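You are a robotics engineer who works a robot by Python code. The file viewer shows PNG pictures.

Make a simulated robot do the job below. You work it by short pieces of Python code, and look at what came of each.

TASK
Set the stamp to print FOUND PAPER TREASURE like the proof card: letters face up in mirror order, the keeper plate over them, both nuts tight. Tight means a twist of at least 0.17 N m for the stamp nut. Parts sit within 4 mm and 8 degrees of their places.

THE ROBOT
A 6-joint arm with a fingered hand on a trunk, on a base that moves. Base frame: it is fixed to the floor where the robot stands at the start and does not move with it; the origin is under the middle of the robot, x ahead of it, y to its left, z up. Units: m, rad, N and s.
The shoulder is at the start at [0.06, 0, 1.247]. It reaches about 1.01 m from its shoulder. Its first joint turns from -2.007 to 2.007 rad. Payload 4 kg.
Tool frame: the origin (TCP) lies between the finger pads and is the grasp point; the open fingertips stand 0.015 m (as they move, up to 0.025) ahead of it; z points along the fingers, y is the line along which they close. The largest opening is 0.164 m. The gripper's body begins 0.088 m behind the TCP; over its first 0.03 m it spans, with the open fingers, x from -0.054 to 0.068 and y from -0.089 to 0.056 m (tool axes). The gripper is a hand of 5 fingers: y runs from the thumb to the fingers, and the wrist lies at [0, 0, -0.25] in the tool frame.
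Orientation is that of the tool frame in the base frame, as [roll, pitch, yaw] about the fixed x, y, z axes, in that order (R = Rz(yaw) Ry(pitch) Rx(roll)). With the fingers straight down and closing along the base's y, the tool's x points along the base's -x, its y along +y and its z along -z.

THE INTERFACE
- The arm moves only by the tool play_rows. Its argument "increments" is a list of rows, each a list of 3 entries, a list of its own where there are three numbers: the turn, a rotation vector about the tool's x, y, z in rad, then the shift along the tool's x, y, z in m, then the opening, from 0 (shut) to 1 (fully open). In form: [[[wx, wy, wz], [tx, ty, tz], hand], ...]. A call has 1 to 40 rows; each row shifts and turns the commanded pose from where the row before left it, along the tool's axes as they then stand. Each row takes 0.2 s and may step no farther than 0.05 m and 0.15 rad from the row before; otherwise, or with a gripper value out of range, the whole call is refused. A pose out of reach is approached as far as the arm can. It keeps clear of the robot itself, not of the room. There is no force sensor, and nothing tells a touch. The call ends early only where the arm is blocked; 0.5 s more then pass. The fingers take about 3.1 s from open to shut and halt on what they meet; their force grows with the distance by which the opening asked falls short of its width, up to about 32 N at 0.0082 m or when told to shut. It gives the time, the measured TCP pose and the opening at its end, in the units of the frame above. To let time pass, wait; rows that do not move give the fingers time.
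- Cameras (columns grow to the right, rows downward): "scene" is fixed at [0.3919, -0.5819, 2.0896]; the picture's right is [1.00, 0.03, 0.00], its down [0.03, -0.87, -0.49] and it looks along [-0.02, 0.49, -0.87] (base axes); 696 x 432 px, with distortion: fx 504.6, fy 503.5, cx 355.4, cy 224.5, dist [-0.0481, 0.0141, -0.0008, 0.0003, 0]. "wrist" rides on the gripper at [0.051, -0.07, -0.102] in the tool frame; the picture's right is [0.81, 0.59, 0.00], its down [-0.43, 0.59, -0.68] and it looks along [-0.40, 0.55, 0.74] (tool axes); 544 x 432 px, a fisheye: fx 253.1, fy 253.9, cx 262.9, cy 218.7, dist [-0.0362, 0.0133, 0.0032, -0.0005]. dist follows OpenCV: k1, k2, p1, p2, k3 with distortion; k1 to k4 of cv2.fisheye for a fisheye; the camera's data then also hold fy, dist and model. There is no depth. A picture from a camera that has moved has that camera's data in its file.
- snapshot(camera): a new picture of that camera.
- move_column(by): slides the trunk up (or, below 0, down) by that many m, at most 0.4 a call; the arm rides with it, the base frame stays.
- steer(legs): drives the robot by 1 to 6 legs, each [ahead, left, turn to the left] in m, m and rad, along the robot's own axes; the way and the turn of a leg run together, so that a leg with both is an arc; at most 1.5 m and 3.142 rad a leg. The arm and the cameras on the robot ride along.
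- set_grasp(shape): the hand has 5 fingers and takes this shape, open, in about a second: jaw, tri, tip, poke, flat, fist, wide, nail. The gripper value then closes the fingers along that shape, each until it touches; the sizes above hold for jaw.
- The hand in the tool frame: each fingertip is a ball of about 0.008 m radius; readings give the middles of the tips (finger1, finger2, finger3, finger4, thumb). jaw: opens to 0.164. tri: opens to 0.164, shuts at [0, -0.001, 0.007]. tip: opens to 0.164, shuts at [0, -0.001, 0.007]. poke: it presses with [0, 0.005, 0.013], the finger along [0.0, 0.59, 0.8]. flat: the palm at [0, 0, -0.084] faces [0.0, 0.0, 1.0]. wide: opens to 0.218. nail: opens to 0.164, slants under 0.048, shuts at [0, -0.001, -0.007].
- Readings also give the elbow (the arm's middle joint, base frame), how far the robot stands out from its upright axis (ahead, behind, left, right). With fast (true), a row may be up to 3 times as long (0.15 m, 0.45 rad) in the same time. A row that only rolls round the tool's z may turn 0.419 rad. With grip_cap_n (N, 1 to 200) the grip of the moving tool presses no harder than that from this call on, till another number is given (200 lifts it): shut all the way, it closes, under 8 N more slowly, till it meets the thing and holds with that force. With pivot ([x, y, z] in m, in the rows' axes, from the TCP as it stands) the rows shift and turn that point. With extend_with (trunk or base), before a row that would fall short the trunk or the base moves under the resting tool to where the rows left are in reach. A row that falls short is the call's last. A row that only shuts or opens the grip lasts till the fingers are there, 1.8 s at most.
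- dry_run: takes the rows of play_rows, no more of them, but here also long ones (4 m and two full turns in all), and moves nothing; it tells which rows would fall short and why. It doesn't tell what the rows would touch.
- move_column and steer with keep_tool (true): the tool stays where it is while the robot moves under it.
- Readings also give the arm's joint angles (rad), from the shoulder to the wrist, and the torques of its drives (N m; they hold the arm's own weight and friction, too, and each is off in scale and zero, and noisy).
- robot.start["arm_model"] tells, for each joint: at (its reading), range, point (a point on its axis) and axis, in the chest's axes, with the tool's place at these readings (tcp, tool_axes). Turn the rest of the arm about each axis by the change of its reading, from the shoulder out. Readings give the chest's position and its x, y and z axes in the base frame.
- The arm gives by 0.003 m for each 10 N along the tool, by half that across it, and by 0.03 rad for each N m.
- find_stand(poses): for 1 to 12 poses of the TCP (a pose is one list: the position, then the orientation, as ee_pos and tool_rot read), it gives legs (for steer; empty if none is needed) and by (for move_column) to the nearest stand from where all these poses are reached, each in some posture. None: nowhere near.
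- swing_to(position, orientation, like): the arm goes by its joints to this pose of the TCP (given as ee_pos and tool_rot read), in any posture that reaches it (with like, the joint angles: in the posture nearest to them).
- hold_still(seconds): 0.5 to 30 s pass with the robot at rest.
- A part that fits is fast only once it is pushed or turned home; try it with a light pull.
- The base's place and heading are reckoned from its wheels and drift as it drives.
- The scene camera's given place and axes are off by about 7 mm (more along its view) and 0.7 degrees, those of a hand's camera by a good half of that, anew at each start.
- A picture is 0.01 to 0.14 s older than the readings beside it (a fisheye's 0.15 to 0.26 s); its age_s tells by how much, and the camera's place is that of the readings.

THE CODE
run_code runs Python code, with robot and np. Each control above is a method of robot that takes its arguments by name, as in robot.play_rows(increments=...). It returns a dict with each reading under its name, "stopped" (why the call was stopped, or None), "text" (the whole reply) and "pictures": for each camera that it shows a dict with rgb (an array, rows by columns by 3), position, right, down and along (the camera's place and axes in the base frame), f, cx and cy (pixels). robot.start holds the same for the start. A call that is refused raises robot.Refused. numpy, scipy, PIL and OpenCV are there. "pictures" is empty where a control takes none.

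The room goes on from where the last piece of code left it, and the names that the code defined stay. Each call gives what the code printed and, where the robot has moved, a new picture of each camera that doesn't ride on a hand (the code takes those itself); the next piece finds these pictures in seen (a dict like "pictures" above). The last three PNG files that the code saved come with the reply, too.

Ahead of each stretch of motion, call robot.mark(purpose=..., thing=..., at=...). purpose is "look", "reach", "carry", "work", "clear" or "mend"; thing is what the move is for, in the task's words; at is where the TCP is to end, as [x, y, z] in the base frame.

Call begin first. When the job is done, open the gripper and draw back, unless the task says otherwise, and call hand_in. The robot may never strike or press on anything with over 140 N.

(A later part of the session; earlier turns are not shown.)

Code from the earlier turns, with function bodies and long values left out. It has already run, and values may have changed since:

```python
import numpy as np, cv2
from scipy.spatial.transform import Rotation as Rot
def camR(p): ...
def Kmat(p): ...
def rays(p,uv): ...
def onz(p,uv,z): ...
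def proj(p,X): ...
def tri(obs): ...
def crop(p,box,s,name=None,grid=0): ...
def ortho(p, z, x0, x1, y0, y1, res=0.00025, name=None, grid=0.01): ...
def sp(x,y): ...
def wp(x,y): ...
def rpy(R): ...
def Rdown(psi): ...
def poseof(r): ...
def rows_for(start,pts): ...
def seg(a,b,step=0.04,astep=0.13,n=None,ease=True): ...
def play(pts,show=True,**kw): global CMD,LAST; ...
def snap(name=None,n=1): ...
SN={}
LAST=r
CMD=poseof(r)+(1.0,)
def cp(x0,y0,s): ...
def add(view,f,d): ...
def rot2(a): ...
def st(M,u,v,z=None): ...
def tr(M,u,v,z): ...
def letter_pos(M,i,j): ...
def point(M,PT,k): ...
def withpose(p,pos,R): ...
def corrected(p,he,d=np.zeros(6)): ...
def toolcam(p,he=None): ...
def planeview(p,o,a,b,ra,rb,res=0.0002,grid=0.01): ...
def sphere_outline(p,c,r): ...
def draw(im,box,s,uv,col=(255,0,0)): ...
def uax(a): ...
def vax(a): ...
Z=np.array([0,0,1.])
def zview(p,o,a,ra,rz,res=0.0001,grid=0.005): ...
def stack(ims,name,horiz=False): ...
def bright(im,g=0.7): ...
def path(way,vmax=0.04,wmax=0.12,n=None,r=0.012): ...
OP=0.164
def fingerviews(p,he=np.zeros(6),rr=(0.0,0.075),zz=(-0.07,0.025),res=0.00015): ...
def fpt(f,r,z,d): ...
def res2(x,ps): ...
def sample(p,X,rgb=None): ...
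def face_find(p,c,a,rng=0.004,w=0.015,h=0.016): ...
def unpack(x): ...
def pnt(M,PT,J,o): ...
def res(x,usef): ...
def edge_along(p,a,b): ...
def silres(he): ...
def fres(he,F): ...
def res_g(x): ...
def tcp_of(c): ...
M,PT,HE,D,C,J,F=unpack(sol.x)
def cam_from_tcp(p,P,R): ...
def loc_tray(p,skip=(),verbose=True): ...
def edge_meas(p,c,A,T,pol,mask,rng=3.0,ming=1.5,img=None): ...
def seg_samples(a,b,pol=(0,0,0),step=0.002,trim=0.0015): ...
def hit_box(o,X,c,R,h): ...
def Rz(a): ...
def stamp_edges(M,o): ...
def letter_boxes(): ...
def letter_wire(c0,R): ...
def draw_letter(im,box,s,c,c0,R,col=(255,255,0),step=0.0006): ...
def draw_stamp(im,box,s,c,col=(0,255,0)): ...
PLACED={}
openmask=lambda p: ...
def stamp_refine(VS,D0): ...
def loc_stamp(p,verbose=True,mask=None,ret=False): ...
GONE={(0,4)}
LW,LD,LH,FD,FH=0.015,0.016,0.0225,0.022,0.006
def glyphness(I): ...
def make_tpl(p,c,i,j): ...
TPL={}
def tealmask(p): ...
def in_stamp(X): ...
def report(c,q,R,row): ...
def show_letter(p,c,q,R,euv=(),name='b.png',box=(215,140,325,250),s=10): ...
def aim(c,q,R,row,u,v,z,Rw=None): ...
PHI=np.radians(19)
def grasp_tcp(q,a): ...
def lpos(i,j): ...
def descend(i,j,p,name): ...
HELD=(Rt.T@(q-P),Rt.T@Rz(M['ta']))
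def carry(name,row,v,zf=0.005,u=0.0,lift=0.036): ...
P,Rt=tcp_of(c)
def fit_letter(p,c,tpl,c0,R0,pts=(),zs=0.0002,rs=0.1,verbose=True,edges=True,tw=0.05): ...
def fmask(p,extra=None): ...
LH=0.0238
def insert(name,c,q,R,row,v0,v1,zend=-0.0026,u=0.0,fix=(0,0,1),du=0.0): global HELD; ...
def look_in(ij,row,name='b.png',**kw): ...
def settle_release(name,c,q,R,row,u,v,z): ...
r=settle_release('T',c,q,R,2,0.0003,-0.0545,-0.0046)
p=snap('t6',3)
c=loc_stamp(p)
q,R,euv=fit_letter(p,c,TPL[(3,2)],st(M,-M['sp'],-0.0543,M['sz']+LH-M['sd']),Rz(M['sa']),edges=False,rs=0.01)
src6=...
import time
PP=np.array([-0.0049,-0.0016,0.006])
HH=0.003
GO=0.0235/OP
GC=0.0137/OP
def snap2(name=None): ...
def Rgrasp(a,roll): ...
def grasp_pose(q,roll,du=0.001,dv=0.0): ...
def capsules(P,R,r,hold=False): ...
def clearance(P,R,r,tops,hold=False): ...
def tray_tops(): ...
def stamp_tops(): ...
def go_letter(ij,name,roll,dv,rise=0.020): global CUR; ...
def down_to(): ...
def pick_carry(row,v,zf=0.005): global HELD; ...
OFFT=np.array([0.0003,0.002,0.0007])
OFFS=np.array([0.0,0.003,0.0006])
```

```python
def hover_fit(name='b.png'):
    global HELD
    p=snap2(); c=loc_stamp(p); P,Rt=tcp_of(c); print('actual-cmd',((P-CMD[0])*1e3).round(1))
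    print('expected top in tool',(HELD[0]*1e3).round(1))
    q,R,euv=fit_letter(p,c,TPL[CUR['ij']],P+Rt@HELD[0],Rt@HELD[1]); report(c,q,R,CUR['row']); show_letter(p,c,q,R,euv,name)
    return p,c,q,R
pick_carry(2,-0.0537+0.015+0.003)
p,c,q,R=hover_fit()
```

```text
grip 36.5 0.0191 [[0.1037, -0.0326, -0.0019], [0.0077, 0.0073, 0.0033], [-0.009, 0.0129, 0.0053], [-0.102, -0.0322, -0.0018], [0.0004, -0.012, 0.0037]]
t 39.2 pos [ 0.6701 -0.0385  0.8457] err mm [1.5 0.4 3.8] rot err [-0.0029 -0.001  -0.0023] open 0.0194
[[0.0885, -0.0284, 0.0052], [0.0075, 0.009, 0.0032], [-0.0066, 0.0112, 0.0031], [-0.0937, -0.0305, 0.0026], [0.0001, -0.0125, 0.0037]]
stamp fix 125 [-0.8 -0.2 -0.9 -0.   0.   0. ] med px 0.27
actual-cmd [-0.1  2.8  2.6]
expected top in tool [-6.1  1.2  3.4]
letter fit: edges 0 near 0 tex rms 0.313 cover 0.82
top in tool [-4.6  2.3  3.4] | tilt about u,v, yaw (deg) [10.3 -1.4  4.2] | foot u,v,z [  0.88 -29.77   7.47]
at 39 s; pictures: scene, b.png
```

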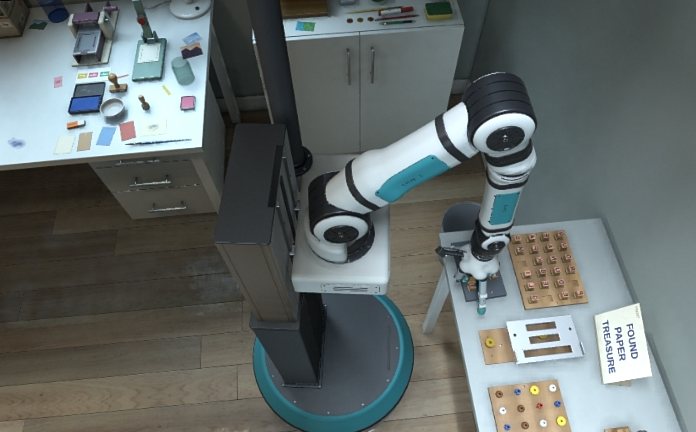

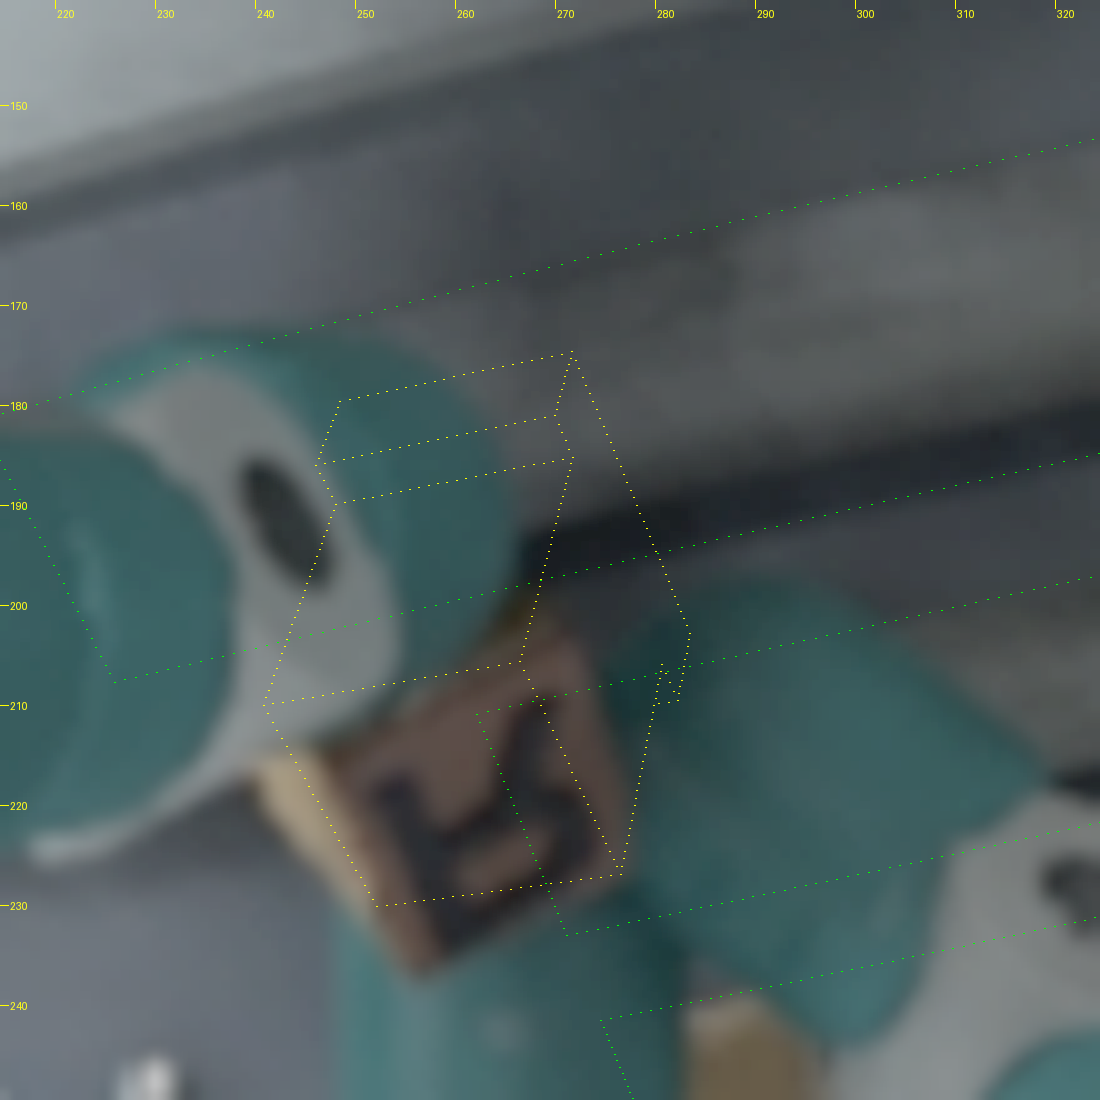

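```python
SN['r3']=p
bright(crop(p,(100,60,460,330),3.6,None,20),0.6).save('a.png')
S=robot.snapshot(camera='scene')['pictures']['scene']; crop(S,(440,225,600,325),8,'b.png',10)
print(LAST['text'])
```

```text
t: 39.2
ee_pos: [0.6701, -0.0385, 0.8457]
tool_rot: [-3.141, 0.003, 2.084]
opening: 0.0194
shape: tip
fingertips: [[0.0885, -0.0284, 0.0052], [0.0075, 0.009, 0.0032], [-0.0066, 0.0112, 0.0031], [-0.0937, -0.0305, 0.0026], [0.0001, -0.0125, 0.0037]]
joint angles: [-0.122, 0.695, 0.0, 2.335, -0.014, 0.11, -0.379]
joint torques: [3.71, -12.0, -0.13, -2.87, -0.04, -0.05, -0.18]
elbow: [0.5853, -0.0505, 1.4897]
joints allow a turn about the tool's z of: [3.491, -2.618]
trunk travel left (down, up): [-0.775, 0.215]
robot x, y, heading: [0.2683, -0.0775, -0.0]
stands out: [0.46, 0.344, 0.308, 0.308]
chest position: [0.2723, -0.0783, 1.247]
chest axes: [[1.0, -0.0018, -0.0004], [0.0018, 1.0, -0.0016], [0.0004, 0.0016, 1.0]]
at 39 s; pictures: a.png, b.png
```

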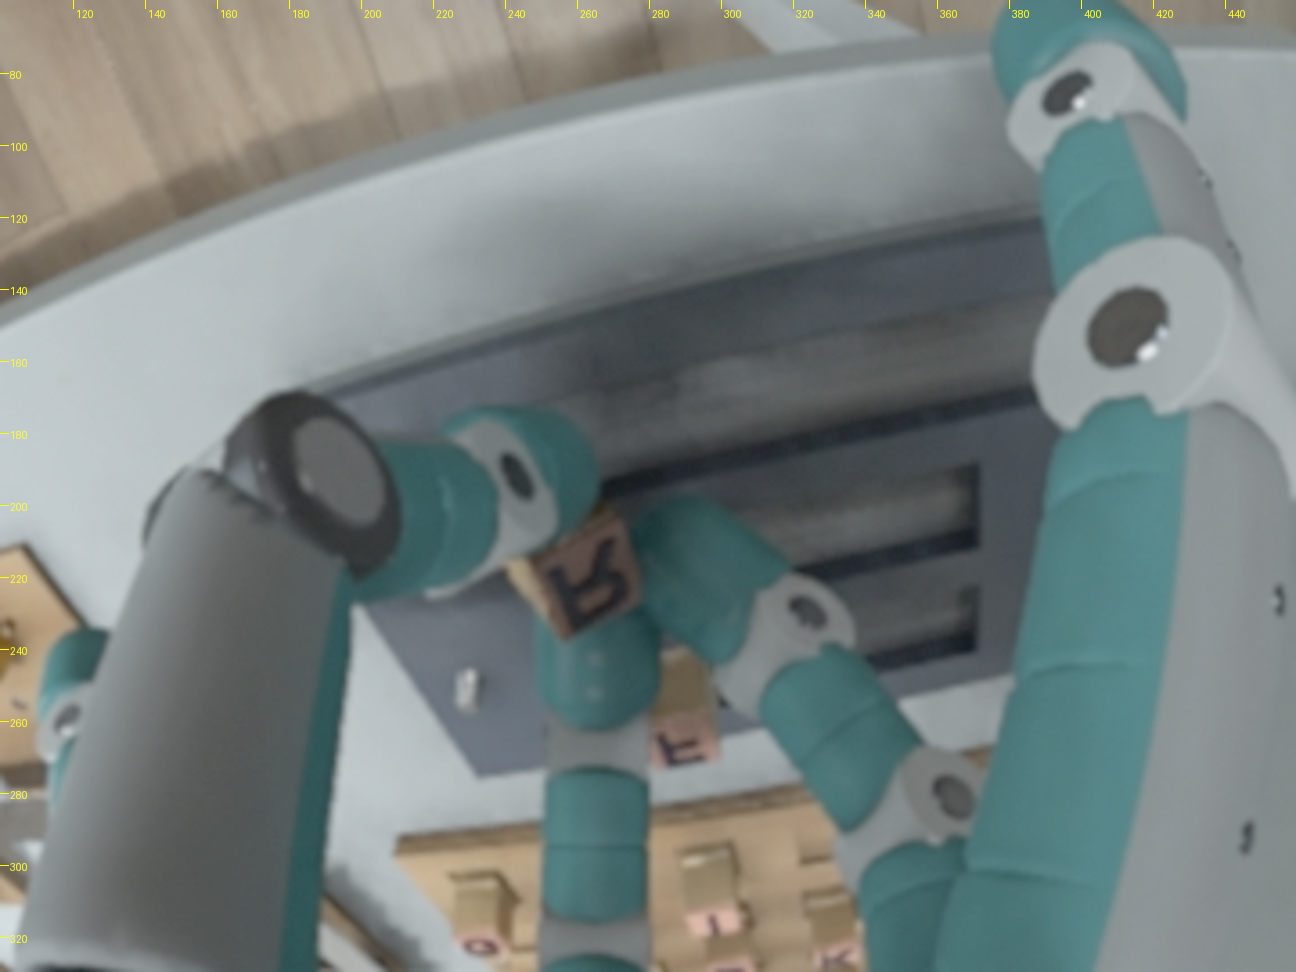

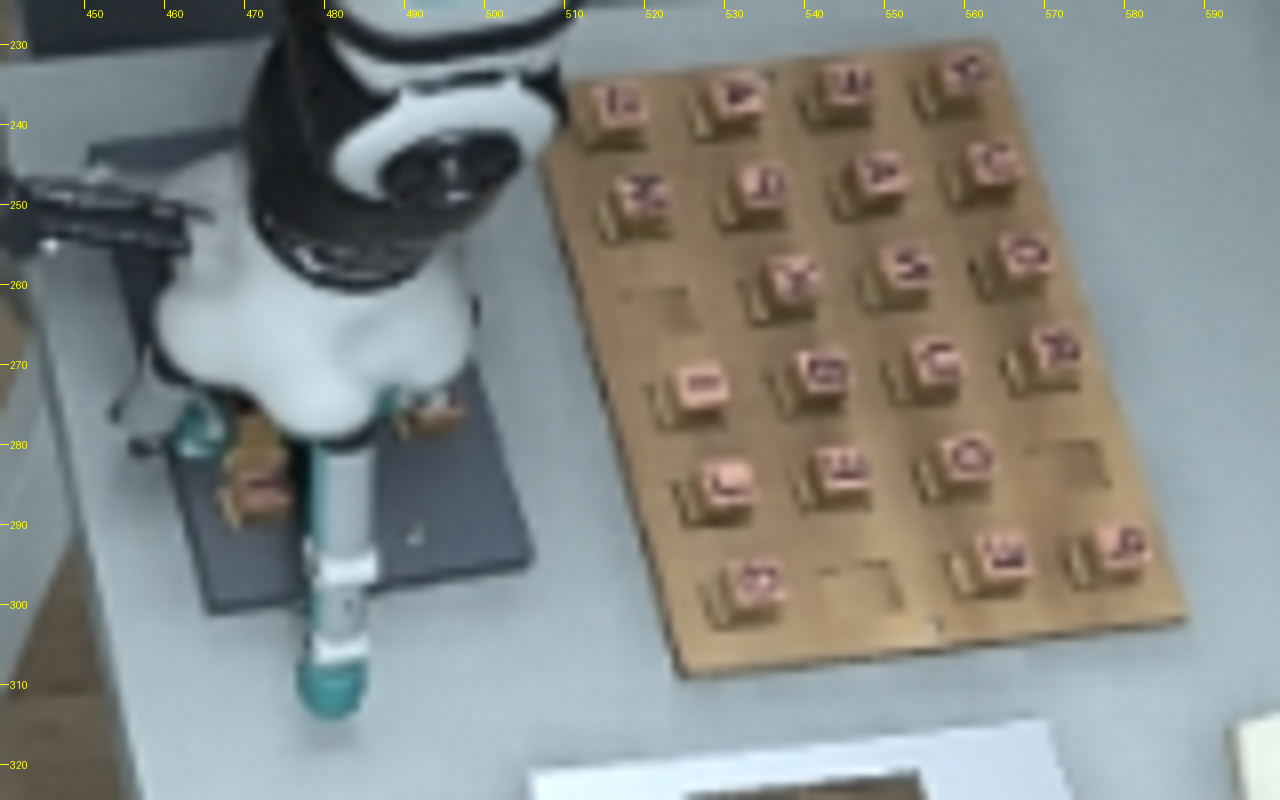

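```python
tgt=CMD[0]+np.array([0,0,0.012])+0.010*vax(M['sa'])
robot.mark(purpose='mend',thing='letter R',at=list(tgt))
r=play(path([(CMD[0]+[0,0,0.008]+0.002*vax(M['sa']),CMD[1],GC),(tgt,CMD[1],GC)],vmax=0.008,r=0.003)); print(r['text'])
p=snap2('r4'); c=loc_stamp(p); P,Rt=tcp_of(c); print('actual-cmd',((P-CMD[0])*1e3).round(1))
im=bright(crop(p,(200,140,320,260),9,None,10),0.6); draw_stamp(im,(200,140,320,260),9,c); im.save('a.png')
S=robot.snapshot(camera='scene')['pictures']['scene']; crop(S,(440,245,520,315),14,'b.png',10)
```

```text
t 40.7 pos [ 0.6678 -0.0297  0.8534] err mm [ 1.  -0.7 -0.5] rot err [ 0.0003 -0.0005 -0.0023] open 0.0181
t: 40.7
ee_pos: [0.6678, -0.0297, 0.8534]
tool_rot: [3.141, 0.0, 2.084]
opening: 0.0181
shape: tip
fingertips: [[0.0877, -0.0289, 0.0048], [0.0054, 0.0094, 0.0038], [-0.0087, 0.0098, 0.0046], [-0.0889, -0.0294, 0.005], [-0.0001, -0.013, 0.0056]]
joint angles: [-0.147, 0.667, 0.0, 2.347, 0.002, 0.127, -0.368]
joint torques: [1.36, -14.92, 0.26, -3.26, 0.22, 0.08, -0.18]
elbow: [0.5778, -0.0377, 1.5005]
joints allow a turn about the tool's z of: [3.316, -2.618]
trunk travel left (down, up): [-0.775, 0.215]
robot x, y, heading: [0.2684, -0.0776, -0.0]
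stands out: [0.458, 0.344, 0.308, 0.308]
chest position: [0.2722, -0.0775, 1.2467]
chest axes: [[1.0, -0.0021, -0.0013], [0.0021, 1.0, -0.0011], [0.0013, 0.0011, 1.0]]
stamp fix 121 [-0.8  0.1  0.3  0.1 -0.1 -0.1] med px 0.27
actual-cmd [ 0.4  1.1 -1.3]
at 41 s; pictures: scene, a.png, b.png
```

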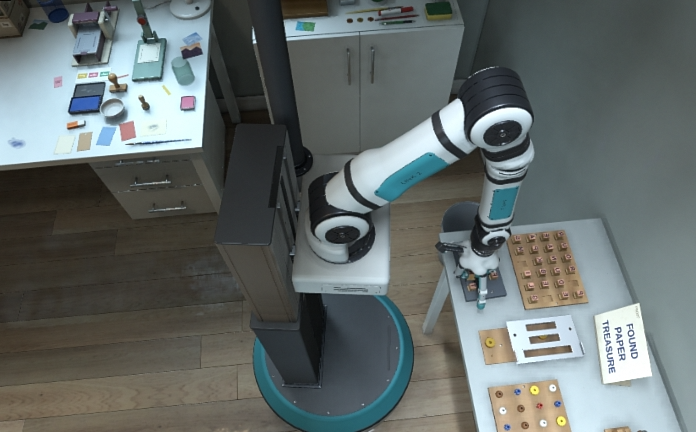

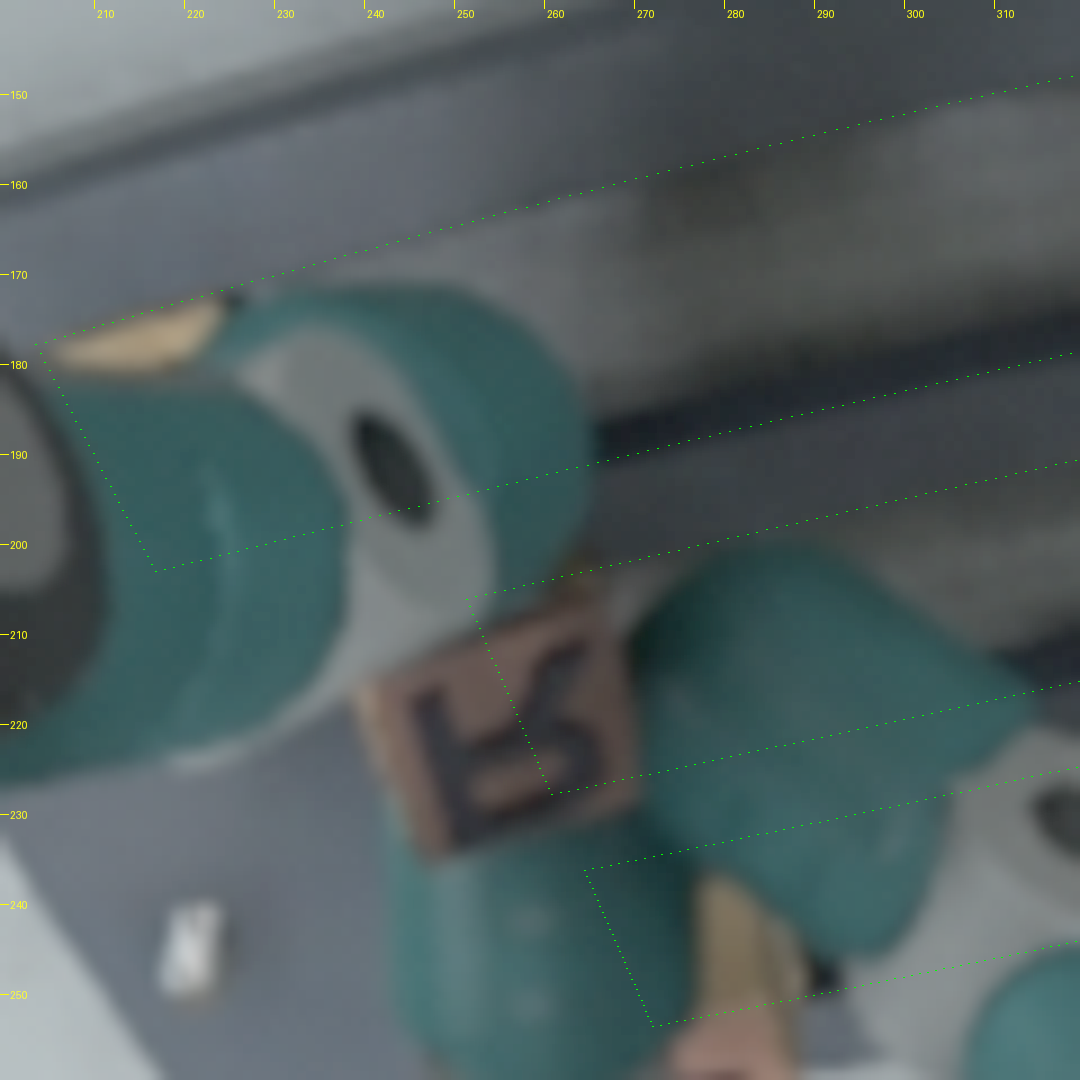

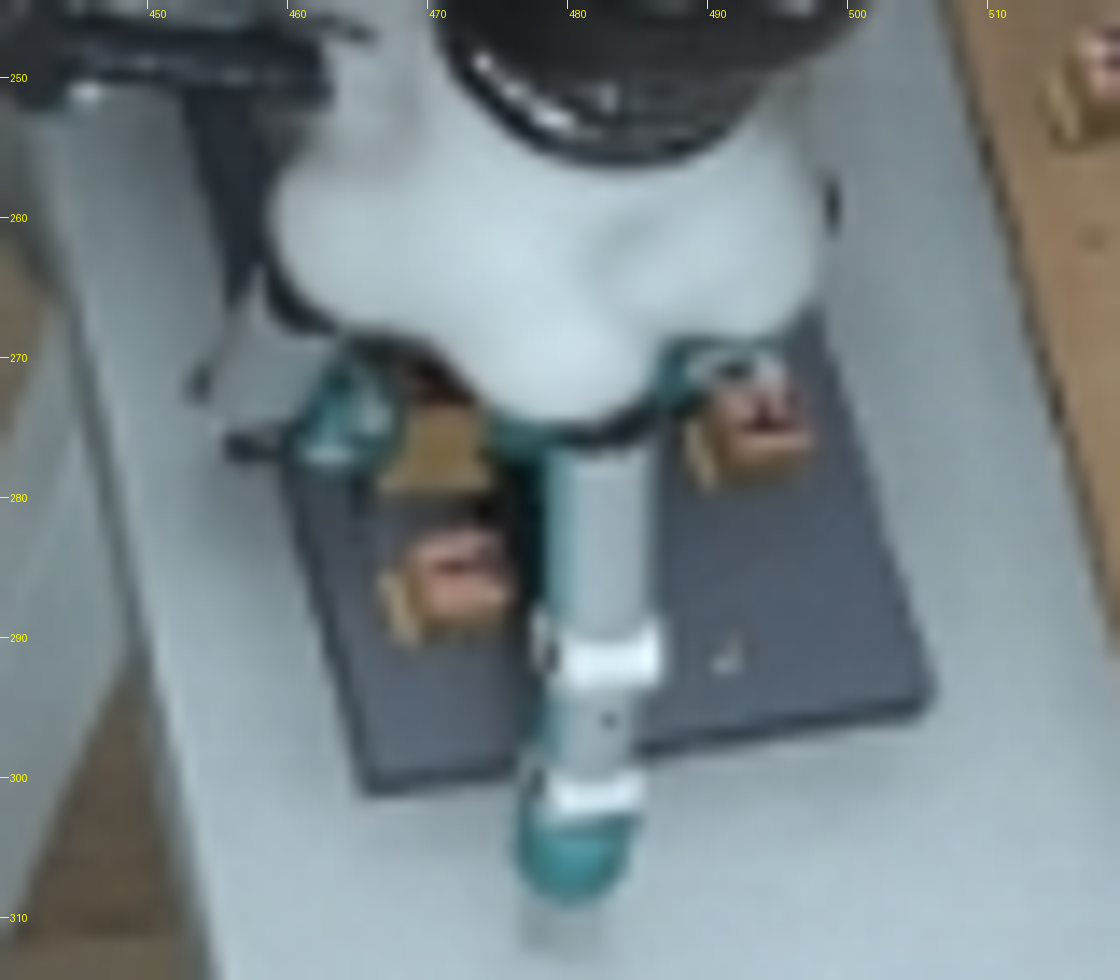

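```python
ims=[robot.snapshot(camera='scene')['pictures']['scene']['rgb'].astype(float) for i in range(6)]
Sc=dict(C['S']); Sc['rgb']=np.mean(ims,0).round().astype(np.uint8)
R0=Rz(M['sa'])@Rot.from_rotvec([np.radians(-25),np.radians(3),0]).as_matrix()
best=None
for zt in (0.003,0.0,-0.003):
    c0=onz(c,[(256.3,221.5)],(P+Rt@[0,0,zt])[2])[0]
    q,R,euv=fit_letter(p,c,TPL[(2,5)],c0,R0,edges=False,zs=0.0001,rs=0.2,tw=0.1); report(c,q,R,2)
    if zt==0: best=(q,R)
q,R=best
im1=show_letter(p,c,q,R,(),None,(225,165,295,245),9)
box=(458,262,502,298); im2=bright(crop(Sc,box,20,None,10),0.8); draw_letter(im2,box,20,Sc,q,R,step=0.001); draw_stamp(im2,box,20,Sc)
for k,(t,a) in stamp_tops().items(): draw_letter(im2,box,20,Sc,t,Rz(a),(0,255,255),step=0.001)
stack([im1,im2],'a.png',True)
```

```text
letter fit: edges 0 near 0 tex rms 0.083 cover 0.57
top in tool [-6.2  2.8  3. ] | tilt about u,v, yaw (deg) [-16.7  -1.9  -6.9] | foot u,v,z [  1.95 -34.09  16.56]
letter fit: edges 0 near 0 tex rms 0.074 cover 0.56
top in tool [-4.4  0.6 -0. ] | tilt about u,v, yaw (deg) [-17.1   0.1  -7.4] | foot u,v,z [ -1.64 -33.22  19.58]
letter fit: edges 0 near 0 tex rms 0.075 cover 0.55
top in tool [-2.6 -1.7 -3. ] | tilt about u,v, yaw (deg) [-17.3   2.1  -7.7] | foot u,v,z [ -5.21 -32.28  22.61]
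at 41 s; pictures: a.png
```

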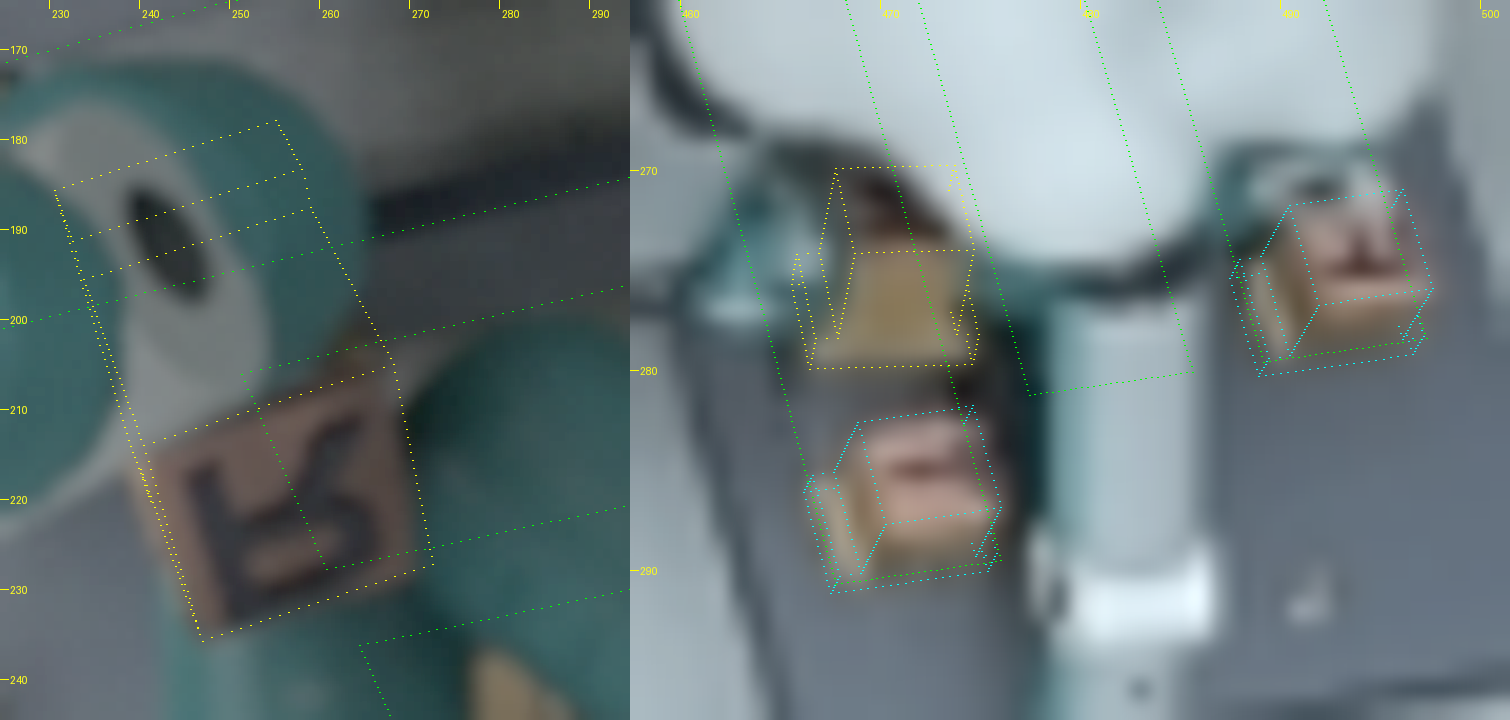

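```python
w=Rot.from_matrix(Rz(M['sa']).T@R).as_rotvec(); 
R=Rot.from_rotvec(np.radians(-2.5)*(R[:,0])).as_matrix()@R
def square(R):
    # turn about the vertical so that the foot's long edges run along u
    a=np.arctan2(R[1,0],R[0,0]); return Rz(M['sa']-a)@R
Rw=square(R); print(np.degrees(Rot.from_matrix(Rz(M['sa']).T@Rw).as_rotvec()))
t=aim(c,q,R,2,0.0,-0.0355,0.0055,Rw)
Po,Ro=tcp_of(c); HELD=(Ro.T@(q-Po),Ro.T@R)
robot.mark(purpose='mend',thing='letter R',at=list(t[0]))
r=play(path([t+(GC,)],vmax=0.006,r=0.002))
def scene_view(q,R,box=None):
    ims=[robot.snapshot(camera='scene')['pictures']['scene']['rgb'].astype(float) for i in range(4)]
    Sc=dict(C['S']); Sc['rgb']=np.mean(ims,0).round().astype(np.uint8); Sc['cx']-=0.3; Sc['cy']-=0.45
    if box is None: u,v=proj(Sc,q)[0].round().astype(int); box=(u-15,v-14,u+17,v+22)
    im2=bright(crop(Sc,box,20,None,10),0.8); draw_letter(im2,box,20,Sc,q,R,step=0.001); draw_stamp(im2,box,20,Sc)
    for k,(t,a) in stamp_tops().items(): draw_letter(im2,box,20,Sc,t,Rz(a),(0,255,255),step=0.001)
    return im2
p=snap2('r5'); c=loc_stamp(p); P,Rt=tcp_of(c); print('actual-cmd',((P-CMD[0])*1e3).round(1))
q,R=P+Rt@HELD[0],Rt@HELD[1]; report(c,q,R,2)
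q2,R2,_=fit_letter(p,c,TPL[(2,5)],q,R,edges=False,rs=0.03); report(c,q2,R2,2)
stack([show_letter(p,c,q2,R2,(),None,(225,165,295,245),9),scene_view(q2,R2)],'a.png',True)
```

```text
[-19.54027804  -0.95105055  -0.16376848]
t 42.2 pos [ 0.668  -0.0292  0.8389] err mm [ 0.6  1.3 -0.6] rot err [-0.0042 -0.0011  0.0005] open 0.0189
stamp fix 103 [-1.3 -1.  -1.1  0.1  0.1 -0.1] med px 0.37
actual-cmd [-0.7  3.  -1. ]
top in tool [-4.4  0.6 -0. ] | tilt about u,v, yaw (deg) [-19.8  -1.1  -0. ] | foot u,v,z [ -0.6  -33.52   5.79]
letter fit: edges 0 near 0 tex rms 0.076 cover 0.78
top in tool [-4.8  0.8 -0. ] | tilt about u,v, yaw (deg) [-18.5  -0.6   0.2] | foot u,v,z [ -0.42 -33.26   5.62]
at 42 s; pictures: scene, a.png
```

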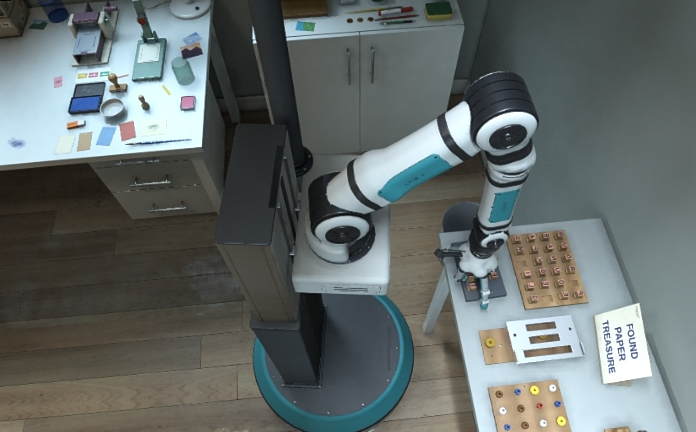

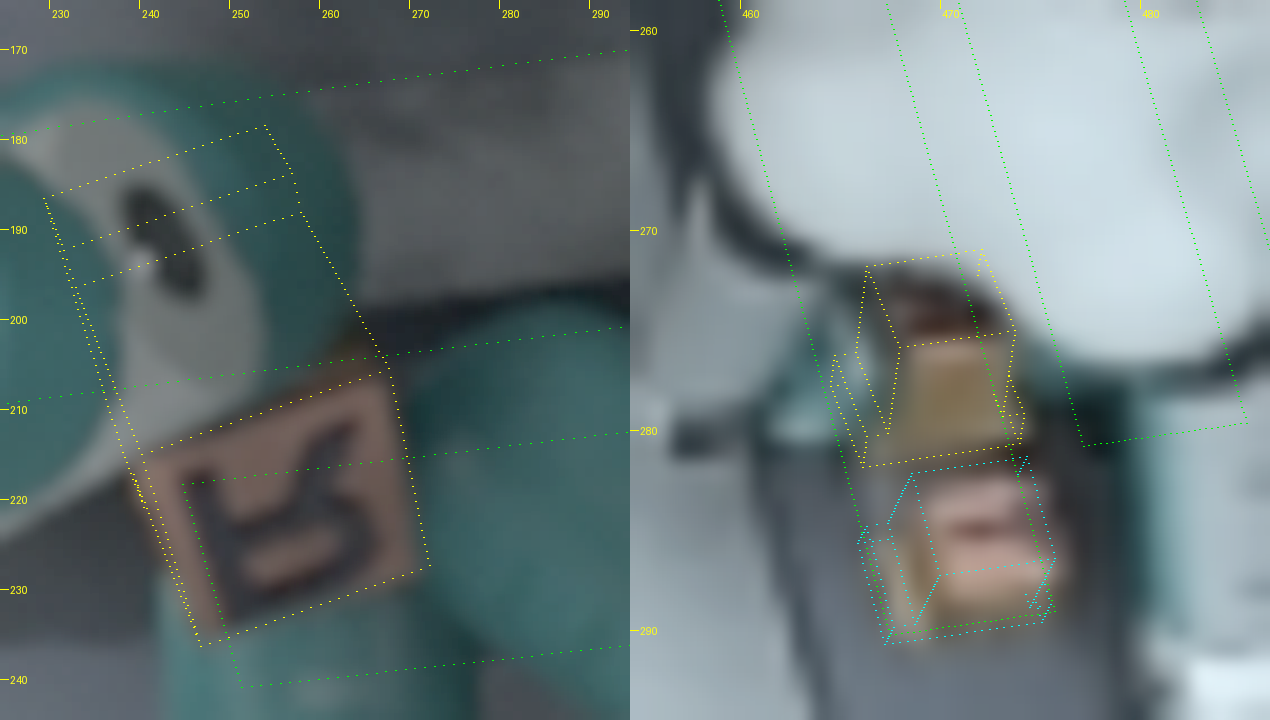

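```python
q,R=q2,R2
V=vax(M['sa'])
t1=aim(c,q,R,2,-0.0002,-0.0355,0.003,R); t2=aim(c,q,R,2,-0.0002,-0.0358,0.0,R); t3=aim(c,q,R,2,-0.0002,-0.0358,-0.0032,R)
robot.mark(purpose='mend',thing='letter R',at=list(t3[0]))
Po,Ro=tcp_of(c); HELD=(Ro.T@(q-Po),Ro.T@R)
r=play([t1+(GC,),t2+(GC,),t3+(GC,)]); print(r['joint torques'])
p=snap2('r6'); c=loc_stamp(p); P,Rt=tcp_of(c); print('actual-cmd',((P-CMD[0])*1e3).round(1))
q,R=P+Rt@HELD[0],Rt@HELD[1]; report(c,q,R,2)
q2,R2,_=fit_letter(p,c,TPL[(2,5)],q,R,edges=False,rs=0.03); report(c,q2,R2,2)
def scene_view(q,R,box=None):
    ims=[robot.snapshot(camera='scene')['pictures']['scene']['rgb'].astype(float) for i in range(4)]
    Sc=dict(C['S']); Sc['rgb']=np.mean(ims,0).round().astype(np.uint8)
    if box is None: u,v=proj(Sc,q)[0].round().astype(int); box=(u-15,v-14,u+17,v+22)
    im2=bright(crop(Sc,box,20,None,10),0.8); draw_letter(im2,box,20,Sc,q,R,step=0.001); draw_stamp(im2,box,20,Sc)
    for k,(t,a) in stamp_tops().items(): draw_letter(im2,box,20,Sc,t,Rz(a),(0,255,255),step=0.001)
    return im2
stack([show_letter(p,c,q2,R2,(),None,(225,165,295,245),9),scene_view(q2,R2)],'a.png',True)
```

```text
t 43.3 pos [ 0.6687 -0.0308  0.8304] err mm [ 0.7  2.2 -0.3] rot err [-0.0042 -0.0011  0.0005] open 0.0182
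[0.73, -15.38, 0.08, -2.37, 0.09, 0.23, -0.12]
stamp fix 97 [-1.5  0.  -0.3  0.1  0.  -0. ] med px 0.28
actual-cmd [ 0.1  3.1 -0.3]
top in tool [-4.8  0.8 -0. ] | tilt about u,v, yaw (deg) [-18.5  -0.5   0.1] | foot u,v,z [  0.59 -35.81  -2.42]
letter fit: edges 0 near 0 tex rms 0.076 cover 0.8
top in tool [-5.   1.1 -0. ] | tilt about u,v, yaw (deg) [-17.5  -0.8   2. ] | foot u,v,z [  1.2  -35.51  -2.52]
at 43 s; pictures: scene, a.png
```

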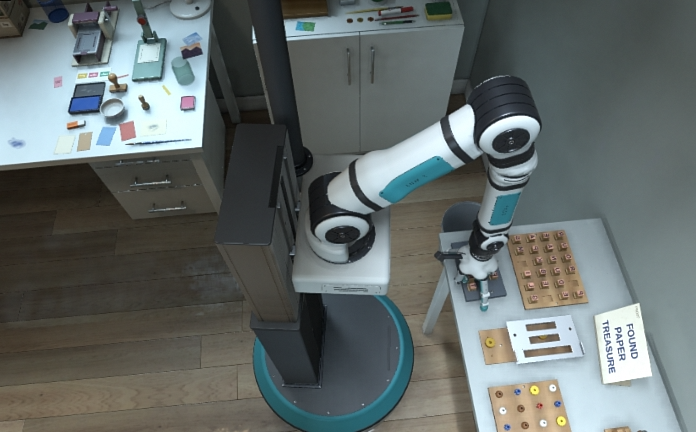

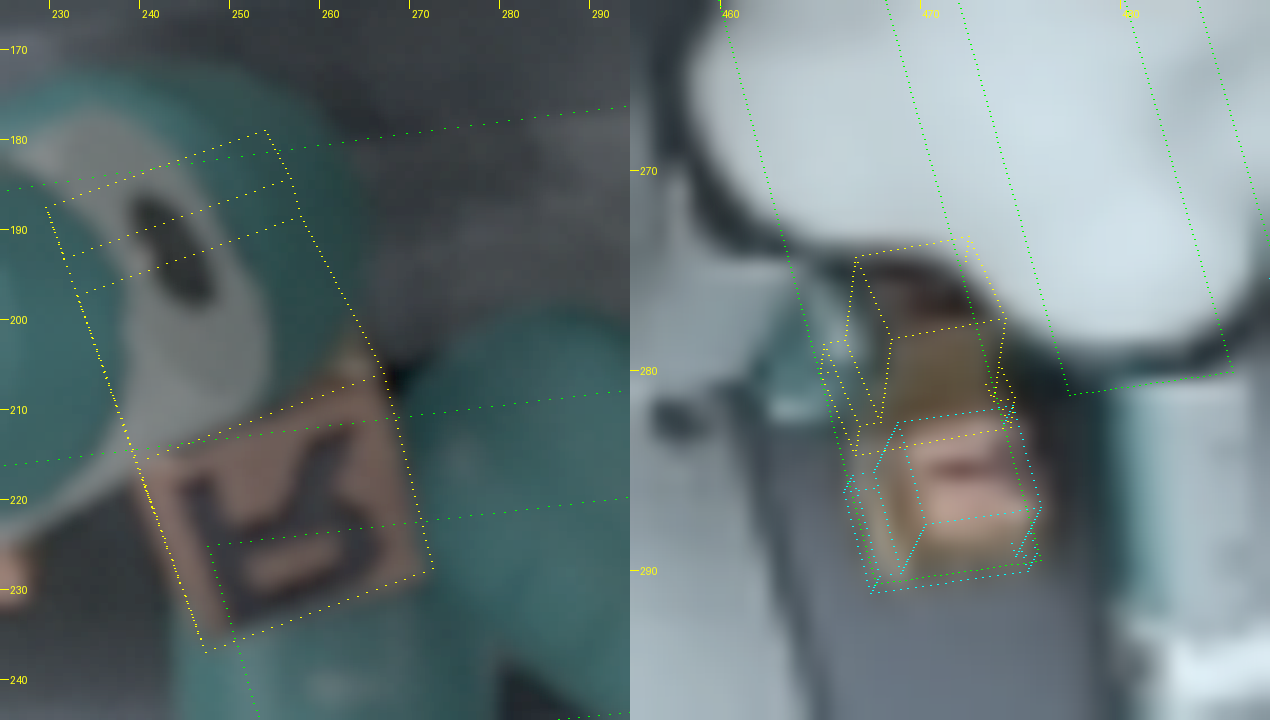

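```python
U=uax(M['sa']); b=CMD[0].copy(); Rc_=CMD[1]
robot.mark(purpose='mend',thing='letter R',at=list(b-0.006*V-0.0025*Z))
e=b-0.006*V-0.0024*Z
r=play([(b-0.0012*Z,Rc_,GC),(b-0.0015*Z-0.002*V,Rc_,GC),(b-0.002*Z-0.0045*V,Rc_,GC),(e,Rc_,GC),(e,Rc_,GC),(e+0.002*U,Rc_,GO),(e+0.002*U,Rc_,GO)]); print(r['joint torques'],r['fingertips'])
def look_placed(ij,row,v,name='a.png'):
    p=snap2(); c=loc_stamp(p); P,Rt=tcp_of(c); print('actual-cmd',((P-CMD[0])*1e3).round(1))
    q0=st(M,(1-row)*M['sp'],v,M['sz']+LH-M['sd']); Y,sc,cv=face_find(c,q0-0.0007*Z,M['sa'],rng=0.006)
    if Y is not None and sc>0.4: q0=Y+0.0007*Z
    q,R,euv=fit_letter(p,c,TPL[ij],q0,Rz(M['sa']),edges=False,rs=0.01); ft,w=report(c,q,R,row)
    stack([show_letter(p,c,q,R,(),None,(215,160,295,240),9),scene_view(q,R)],name,True)
    return p,c,q,R,ft
p,c,q,R,ft=look_placed((2,5),2,-0.036)
```

```text
t 45.2 pos [ 0.6722 -0.0364  0.8292] err mm [1.1 2.1 0.9] rot err [-0.0042 -0.0011  0.0005] open 0.0209
[1.02, -15.93, -0.1, -2.77, -0.01, 0.06, -0.16] [[0.0891, -0.0288, 0.0044], [0.0079, 0.0114, 0.0037], [-0.0101, 0.0131, 0.0053], [-0.0889, -0.0294, 0.005], [0.0002, -0.015, 0.0051]]
stamp fix 96 [-1.3 -0.3 -1.9  0.1  0.1 -0.1] med px 0.27
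actual-cmd [-0.4  2.8 -0.8]
letter fit: edges 0 near 0 tex rms 0.122 cover 0.86
top in tool [-6.3  0.1 -1. ] | tilt about u,v, yaw (deg) [-0.6  0.5  0.7] | foot u,v,z [  1.6  -36.34  -5.55]
at 45 s; pictures: scene, a.png
```

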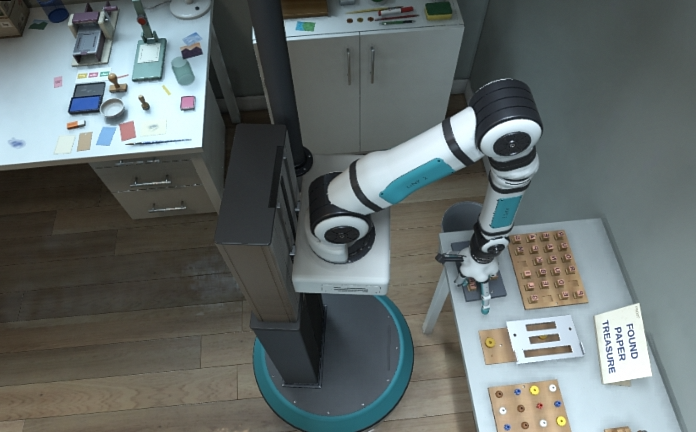

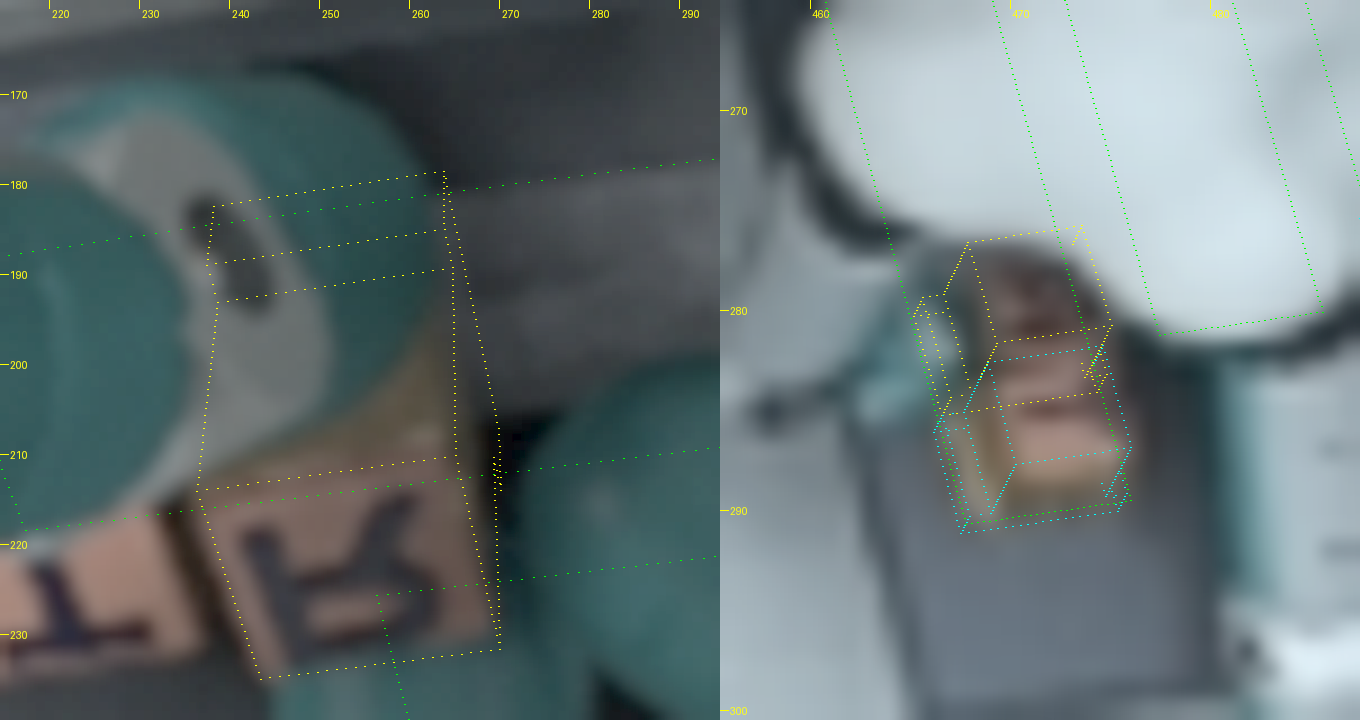

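```python
d=robot.dry_run(increments=[[[0,0,0],[0,0,0.0],CMD[2]]]); T=np.array(d['fingertips at the last pose, as now bent (base frame)'])
print(((T-CMD[0])@CMD[1]).round(4))
p,c,q,R,ft=look_placed((2,5),2,-0.036)
```

```text
[[ 0.0907 -0.0284  0.0043]
 [ 0.0081  0.0134  0.0033]
 [-0.0109  0.0155  0.0043]
 [-0.0899 -0.0275  0.0033]
 [ 0.0005 -0.0148  0.0053]]
stamp fix 92 [-1.3 -0.4 -1.9  0.   0.1 -0.1] med px 0.25
actual-cmd [-0.4  2.8 -0.8]
letter fit: edges 0 near 0 tex rms 0.119 cover 0.86
top in tool [-6.3  0.1 -1. ] | tilt about u,v, yaw (deg) [-0.5  0.4  0.6] | foot u,v,z [  1.6  -36.36  -5.55]
at 45 s; pictures: scene, a.png
```

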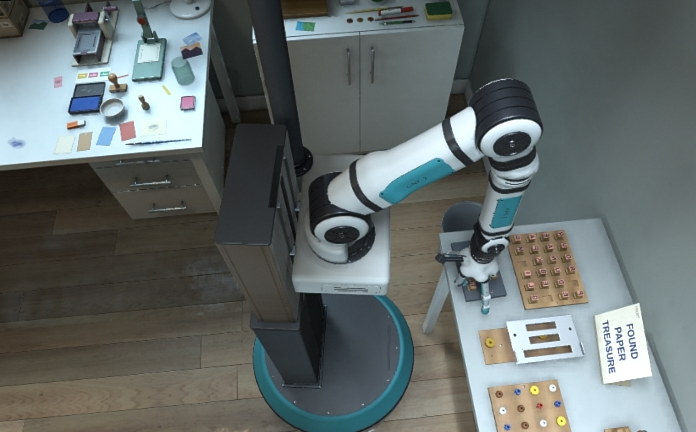

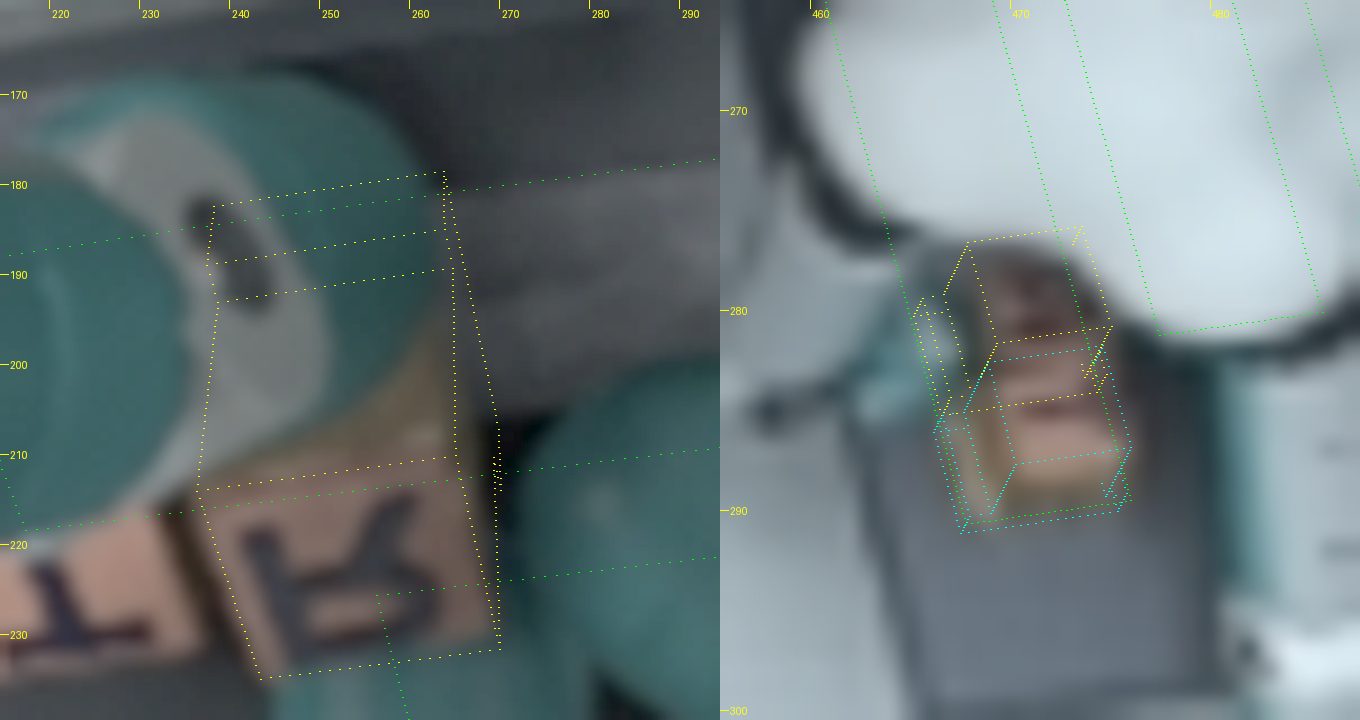

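```python
src7='''
def path_from(start,way,**kw):
    global CMD
    keep=CMD; CMD=start
    try: return path(way,**kw)
    finally: CMD=keep
def go_letter(ij,name,roll,dv,rise=0.020,wait=2):
    global CUR
    CUR=dict(ij=ij,name=name,roll=roll,dv=dv)
    P,R=grasp_pose(lpos(*ij),roll,dv=dv); print('clearance',clearance(P,R,0.0197,tray_tops()))
    zh=M['lz']+0.0225+(0.003 if roll else 0); tgt=np.r_[P[:2],zh]-OFFT
    robot.mark(purpose='reach',thing='letter '+name,at=list(P))
    up=np.r_[CMD[0][:2],max(CMD[0][2]+rise,zh+0.008)]
    pre=[(CMD[0],CMD[1],GO)]*wait+[(CMD[0]+[0,0,0.003],CMD[1],GO),(CMD[0]+[0,0,0.011],CMD[1],GO),(CMD[0]+[0,0,0.021],CMD[1],GO)]
    play(pre+path_from(pre[-1],[(up,CMD[1],GO),(np.r_[tgt[:2],up[2]],R,GO),(tgt,R,GO)],vmax=0.04,r=0.006))
def pick_carry(row,v,zf=0.005):
    global HELD
    e=CUR['e']; c=CUR['c']; P,Rt=tcp_of(c); a=M['ta']
    sh=np.clip(e[0]-0.003,-0.0025,0.001)*uax(a)+np.clip(e[1]+0.0003,-0.002,0.003)*vax(a)
    robot.mark(purpose='reach',thing='letter '+CUR['name'],at=list(CMD[0]+sh))
    HELD=(Rt.T@(CUR['Y']-P-sh),Rt.T@Rz(a)); CUR.update(row=row,v=v)
    r=play([(CMD[0]+sh,CMD[1],GC),(CMD[0]+sh,CMD[1],GC),(CMD[0]+sh,CMD[1],GC)],show=False); print('grip',r['t'],r['opening'],r['fingertips'])
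    CUR['p2']=snap(None,1)
    GONE.add(CUR['ij'])
    Rp=Rz(M['sa'])@HELD[1].T@(Rt.T@CMD[1]); tgt=st(M,(1-row)*M['sp'],v,M['sz']+zf+LH)-Rp@HELD[0]-OFFS
    up=CMD[0]+[0,0,0.038]; over=np.r_[tgt[:2],up[2]-0.003]+0.005*vax(M['sa'])
    robot.mark(purpose='carry',thing='letter '+CUR['name'],at=list(tgt))
    pre=[(CMD[0]+[0,0,z],CMD[1],GC) for z in (0.005,0.017,0.030)]
    s1=path_from(pre[-1],[(up,CMD[1],GC),(over,Rp,GC)],vmax=0.04,r=0.006)
    s2=[(over*(1-s)+tgt*s+0.002*vax(M['sa'])*np.sin(np.pi*s),Rp,GC) for s in (0.25,0.62,0.9,1.0)]
    r=play(pre+s1+s2); print(r['fingertips'],r['joint torques'])
'''
open('h7.py','w').write(src7); exec(src7)
PLACED[(2,0)]=-0.0542; PLACED[(2,1)]=-0.0364
go_letter((2,4),'E',0,0.0028)
im=down_to(); 
stack([im,crop(CUR['hover'][0],(0,0,544,432),1.27)],'a.png',True)
```

```text
clearance [('t', (3, 4), 2.5), ('f2', (2, 3), 0.0), ('f3', (1, 4), 0.8), ('f3', (2, 4), 1.8)]
t 48.5 pos [ 0.8744 -0.0466  0.8504] err mm [0.6 1.3 0.3] rot err [-0.0007  0.0037  0.0044] open 0.0246
tray fix 8 [-0.3 -0.3  1.9  0.1 -0.1  0.1] rms 0.74
actual-cmd [0.1 1.8 1.1] move [  0.2   0.2 -19.9]
t 49.8 pos [ 0.8745 -0.0455  0.8322] err mm [0.6 2.2 2. ] rot err [-0.0007  0.0014  0.0044] open 0.0245
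tray fix 5 [-0.4  0.4  0.3  0.4  0.3 -0.5] rms 0.86
letter from pinch u,v,z [-0.7  3.1  2.9] 0.77 0.0
at 50 s; pictures: scene, a.png
```

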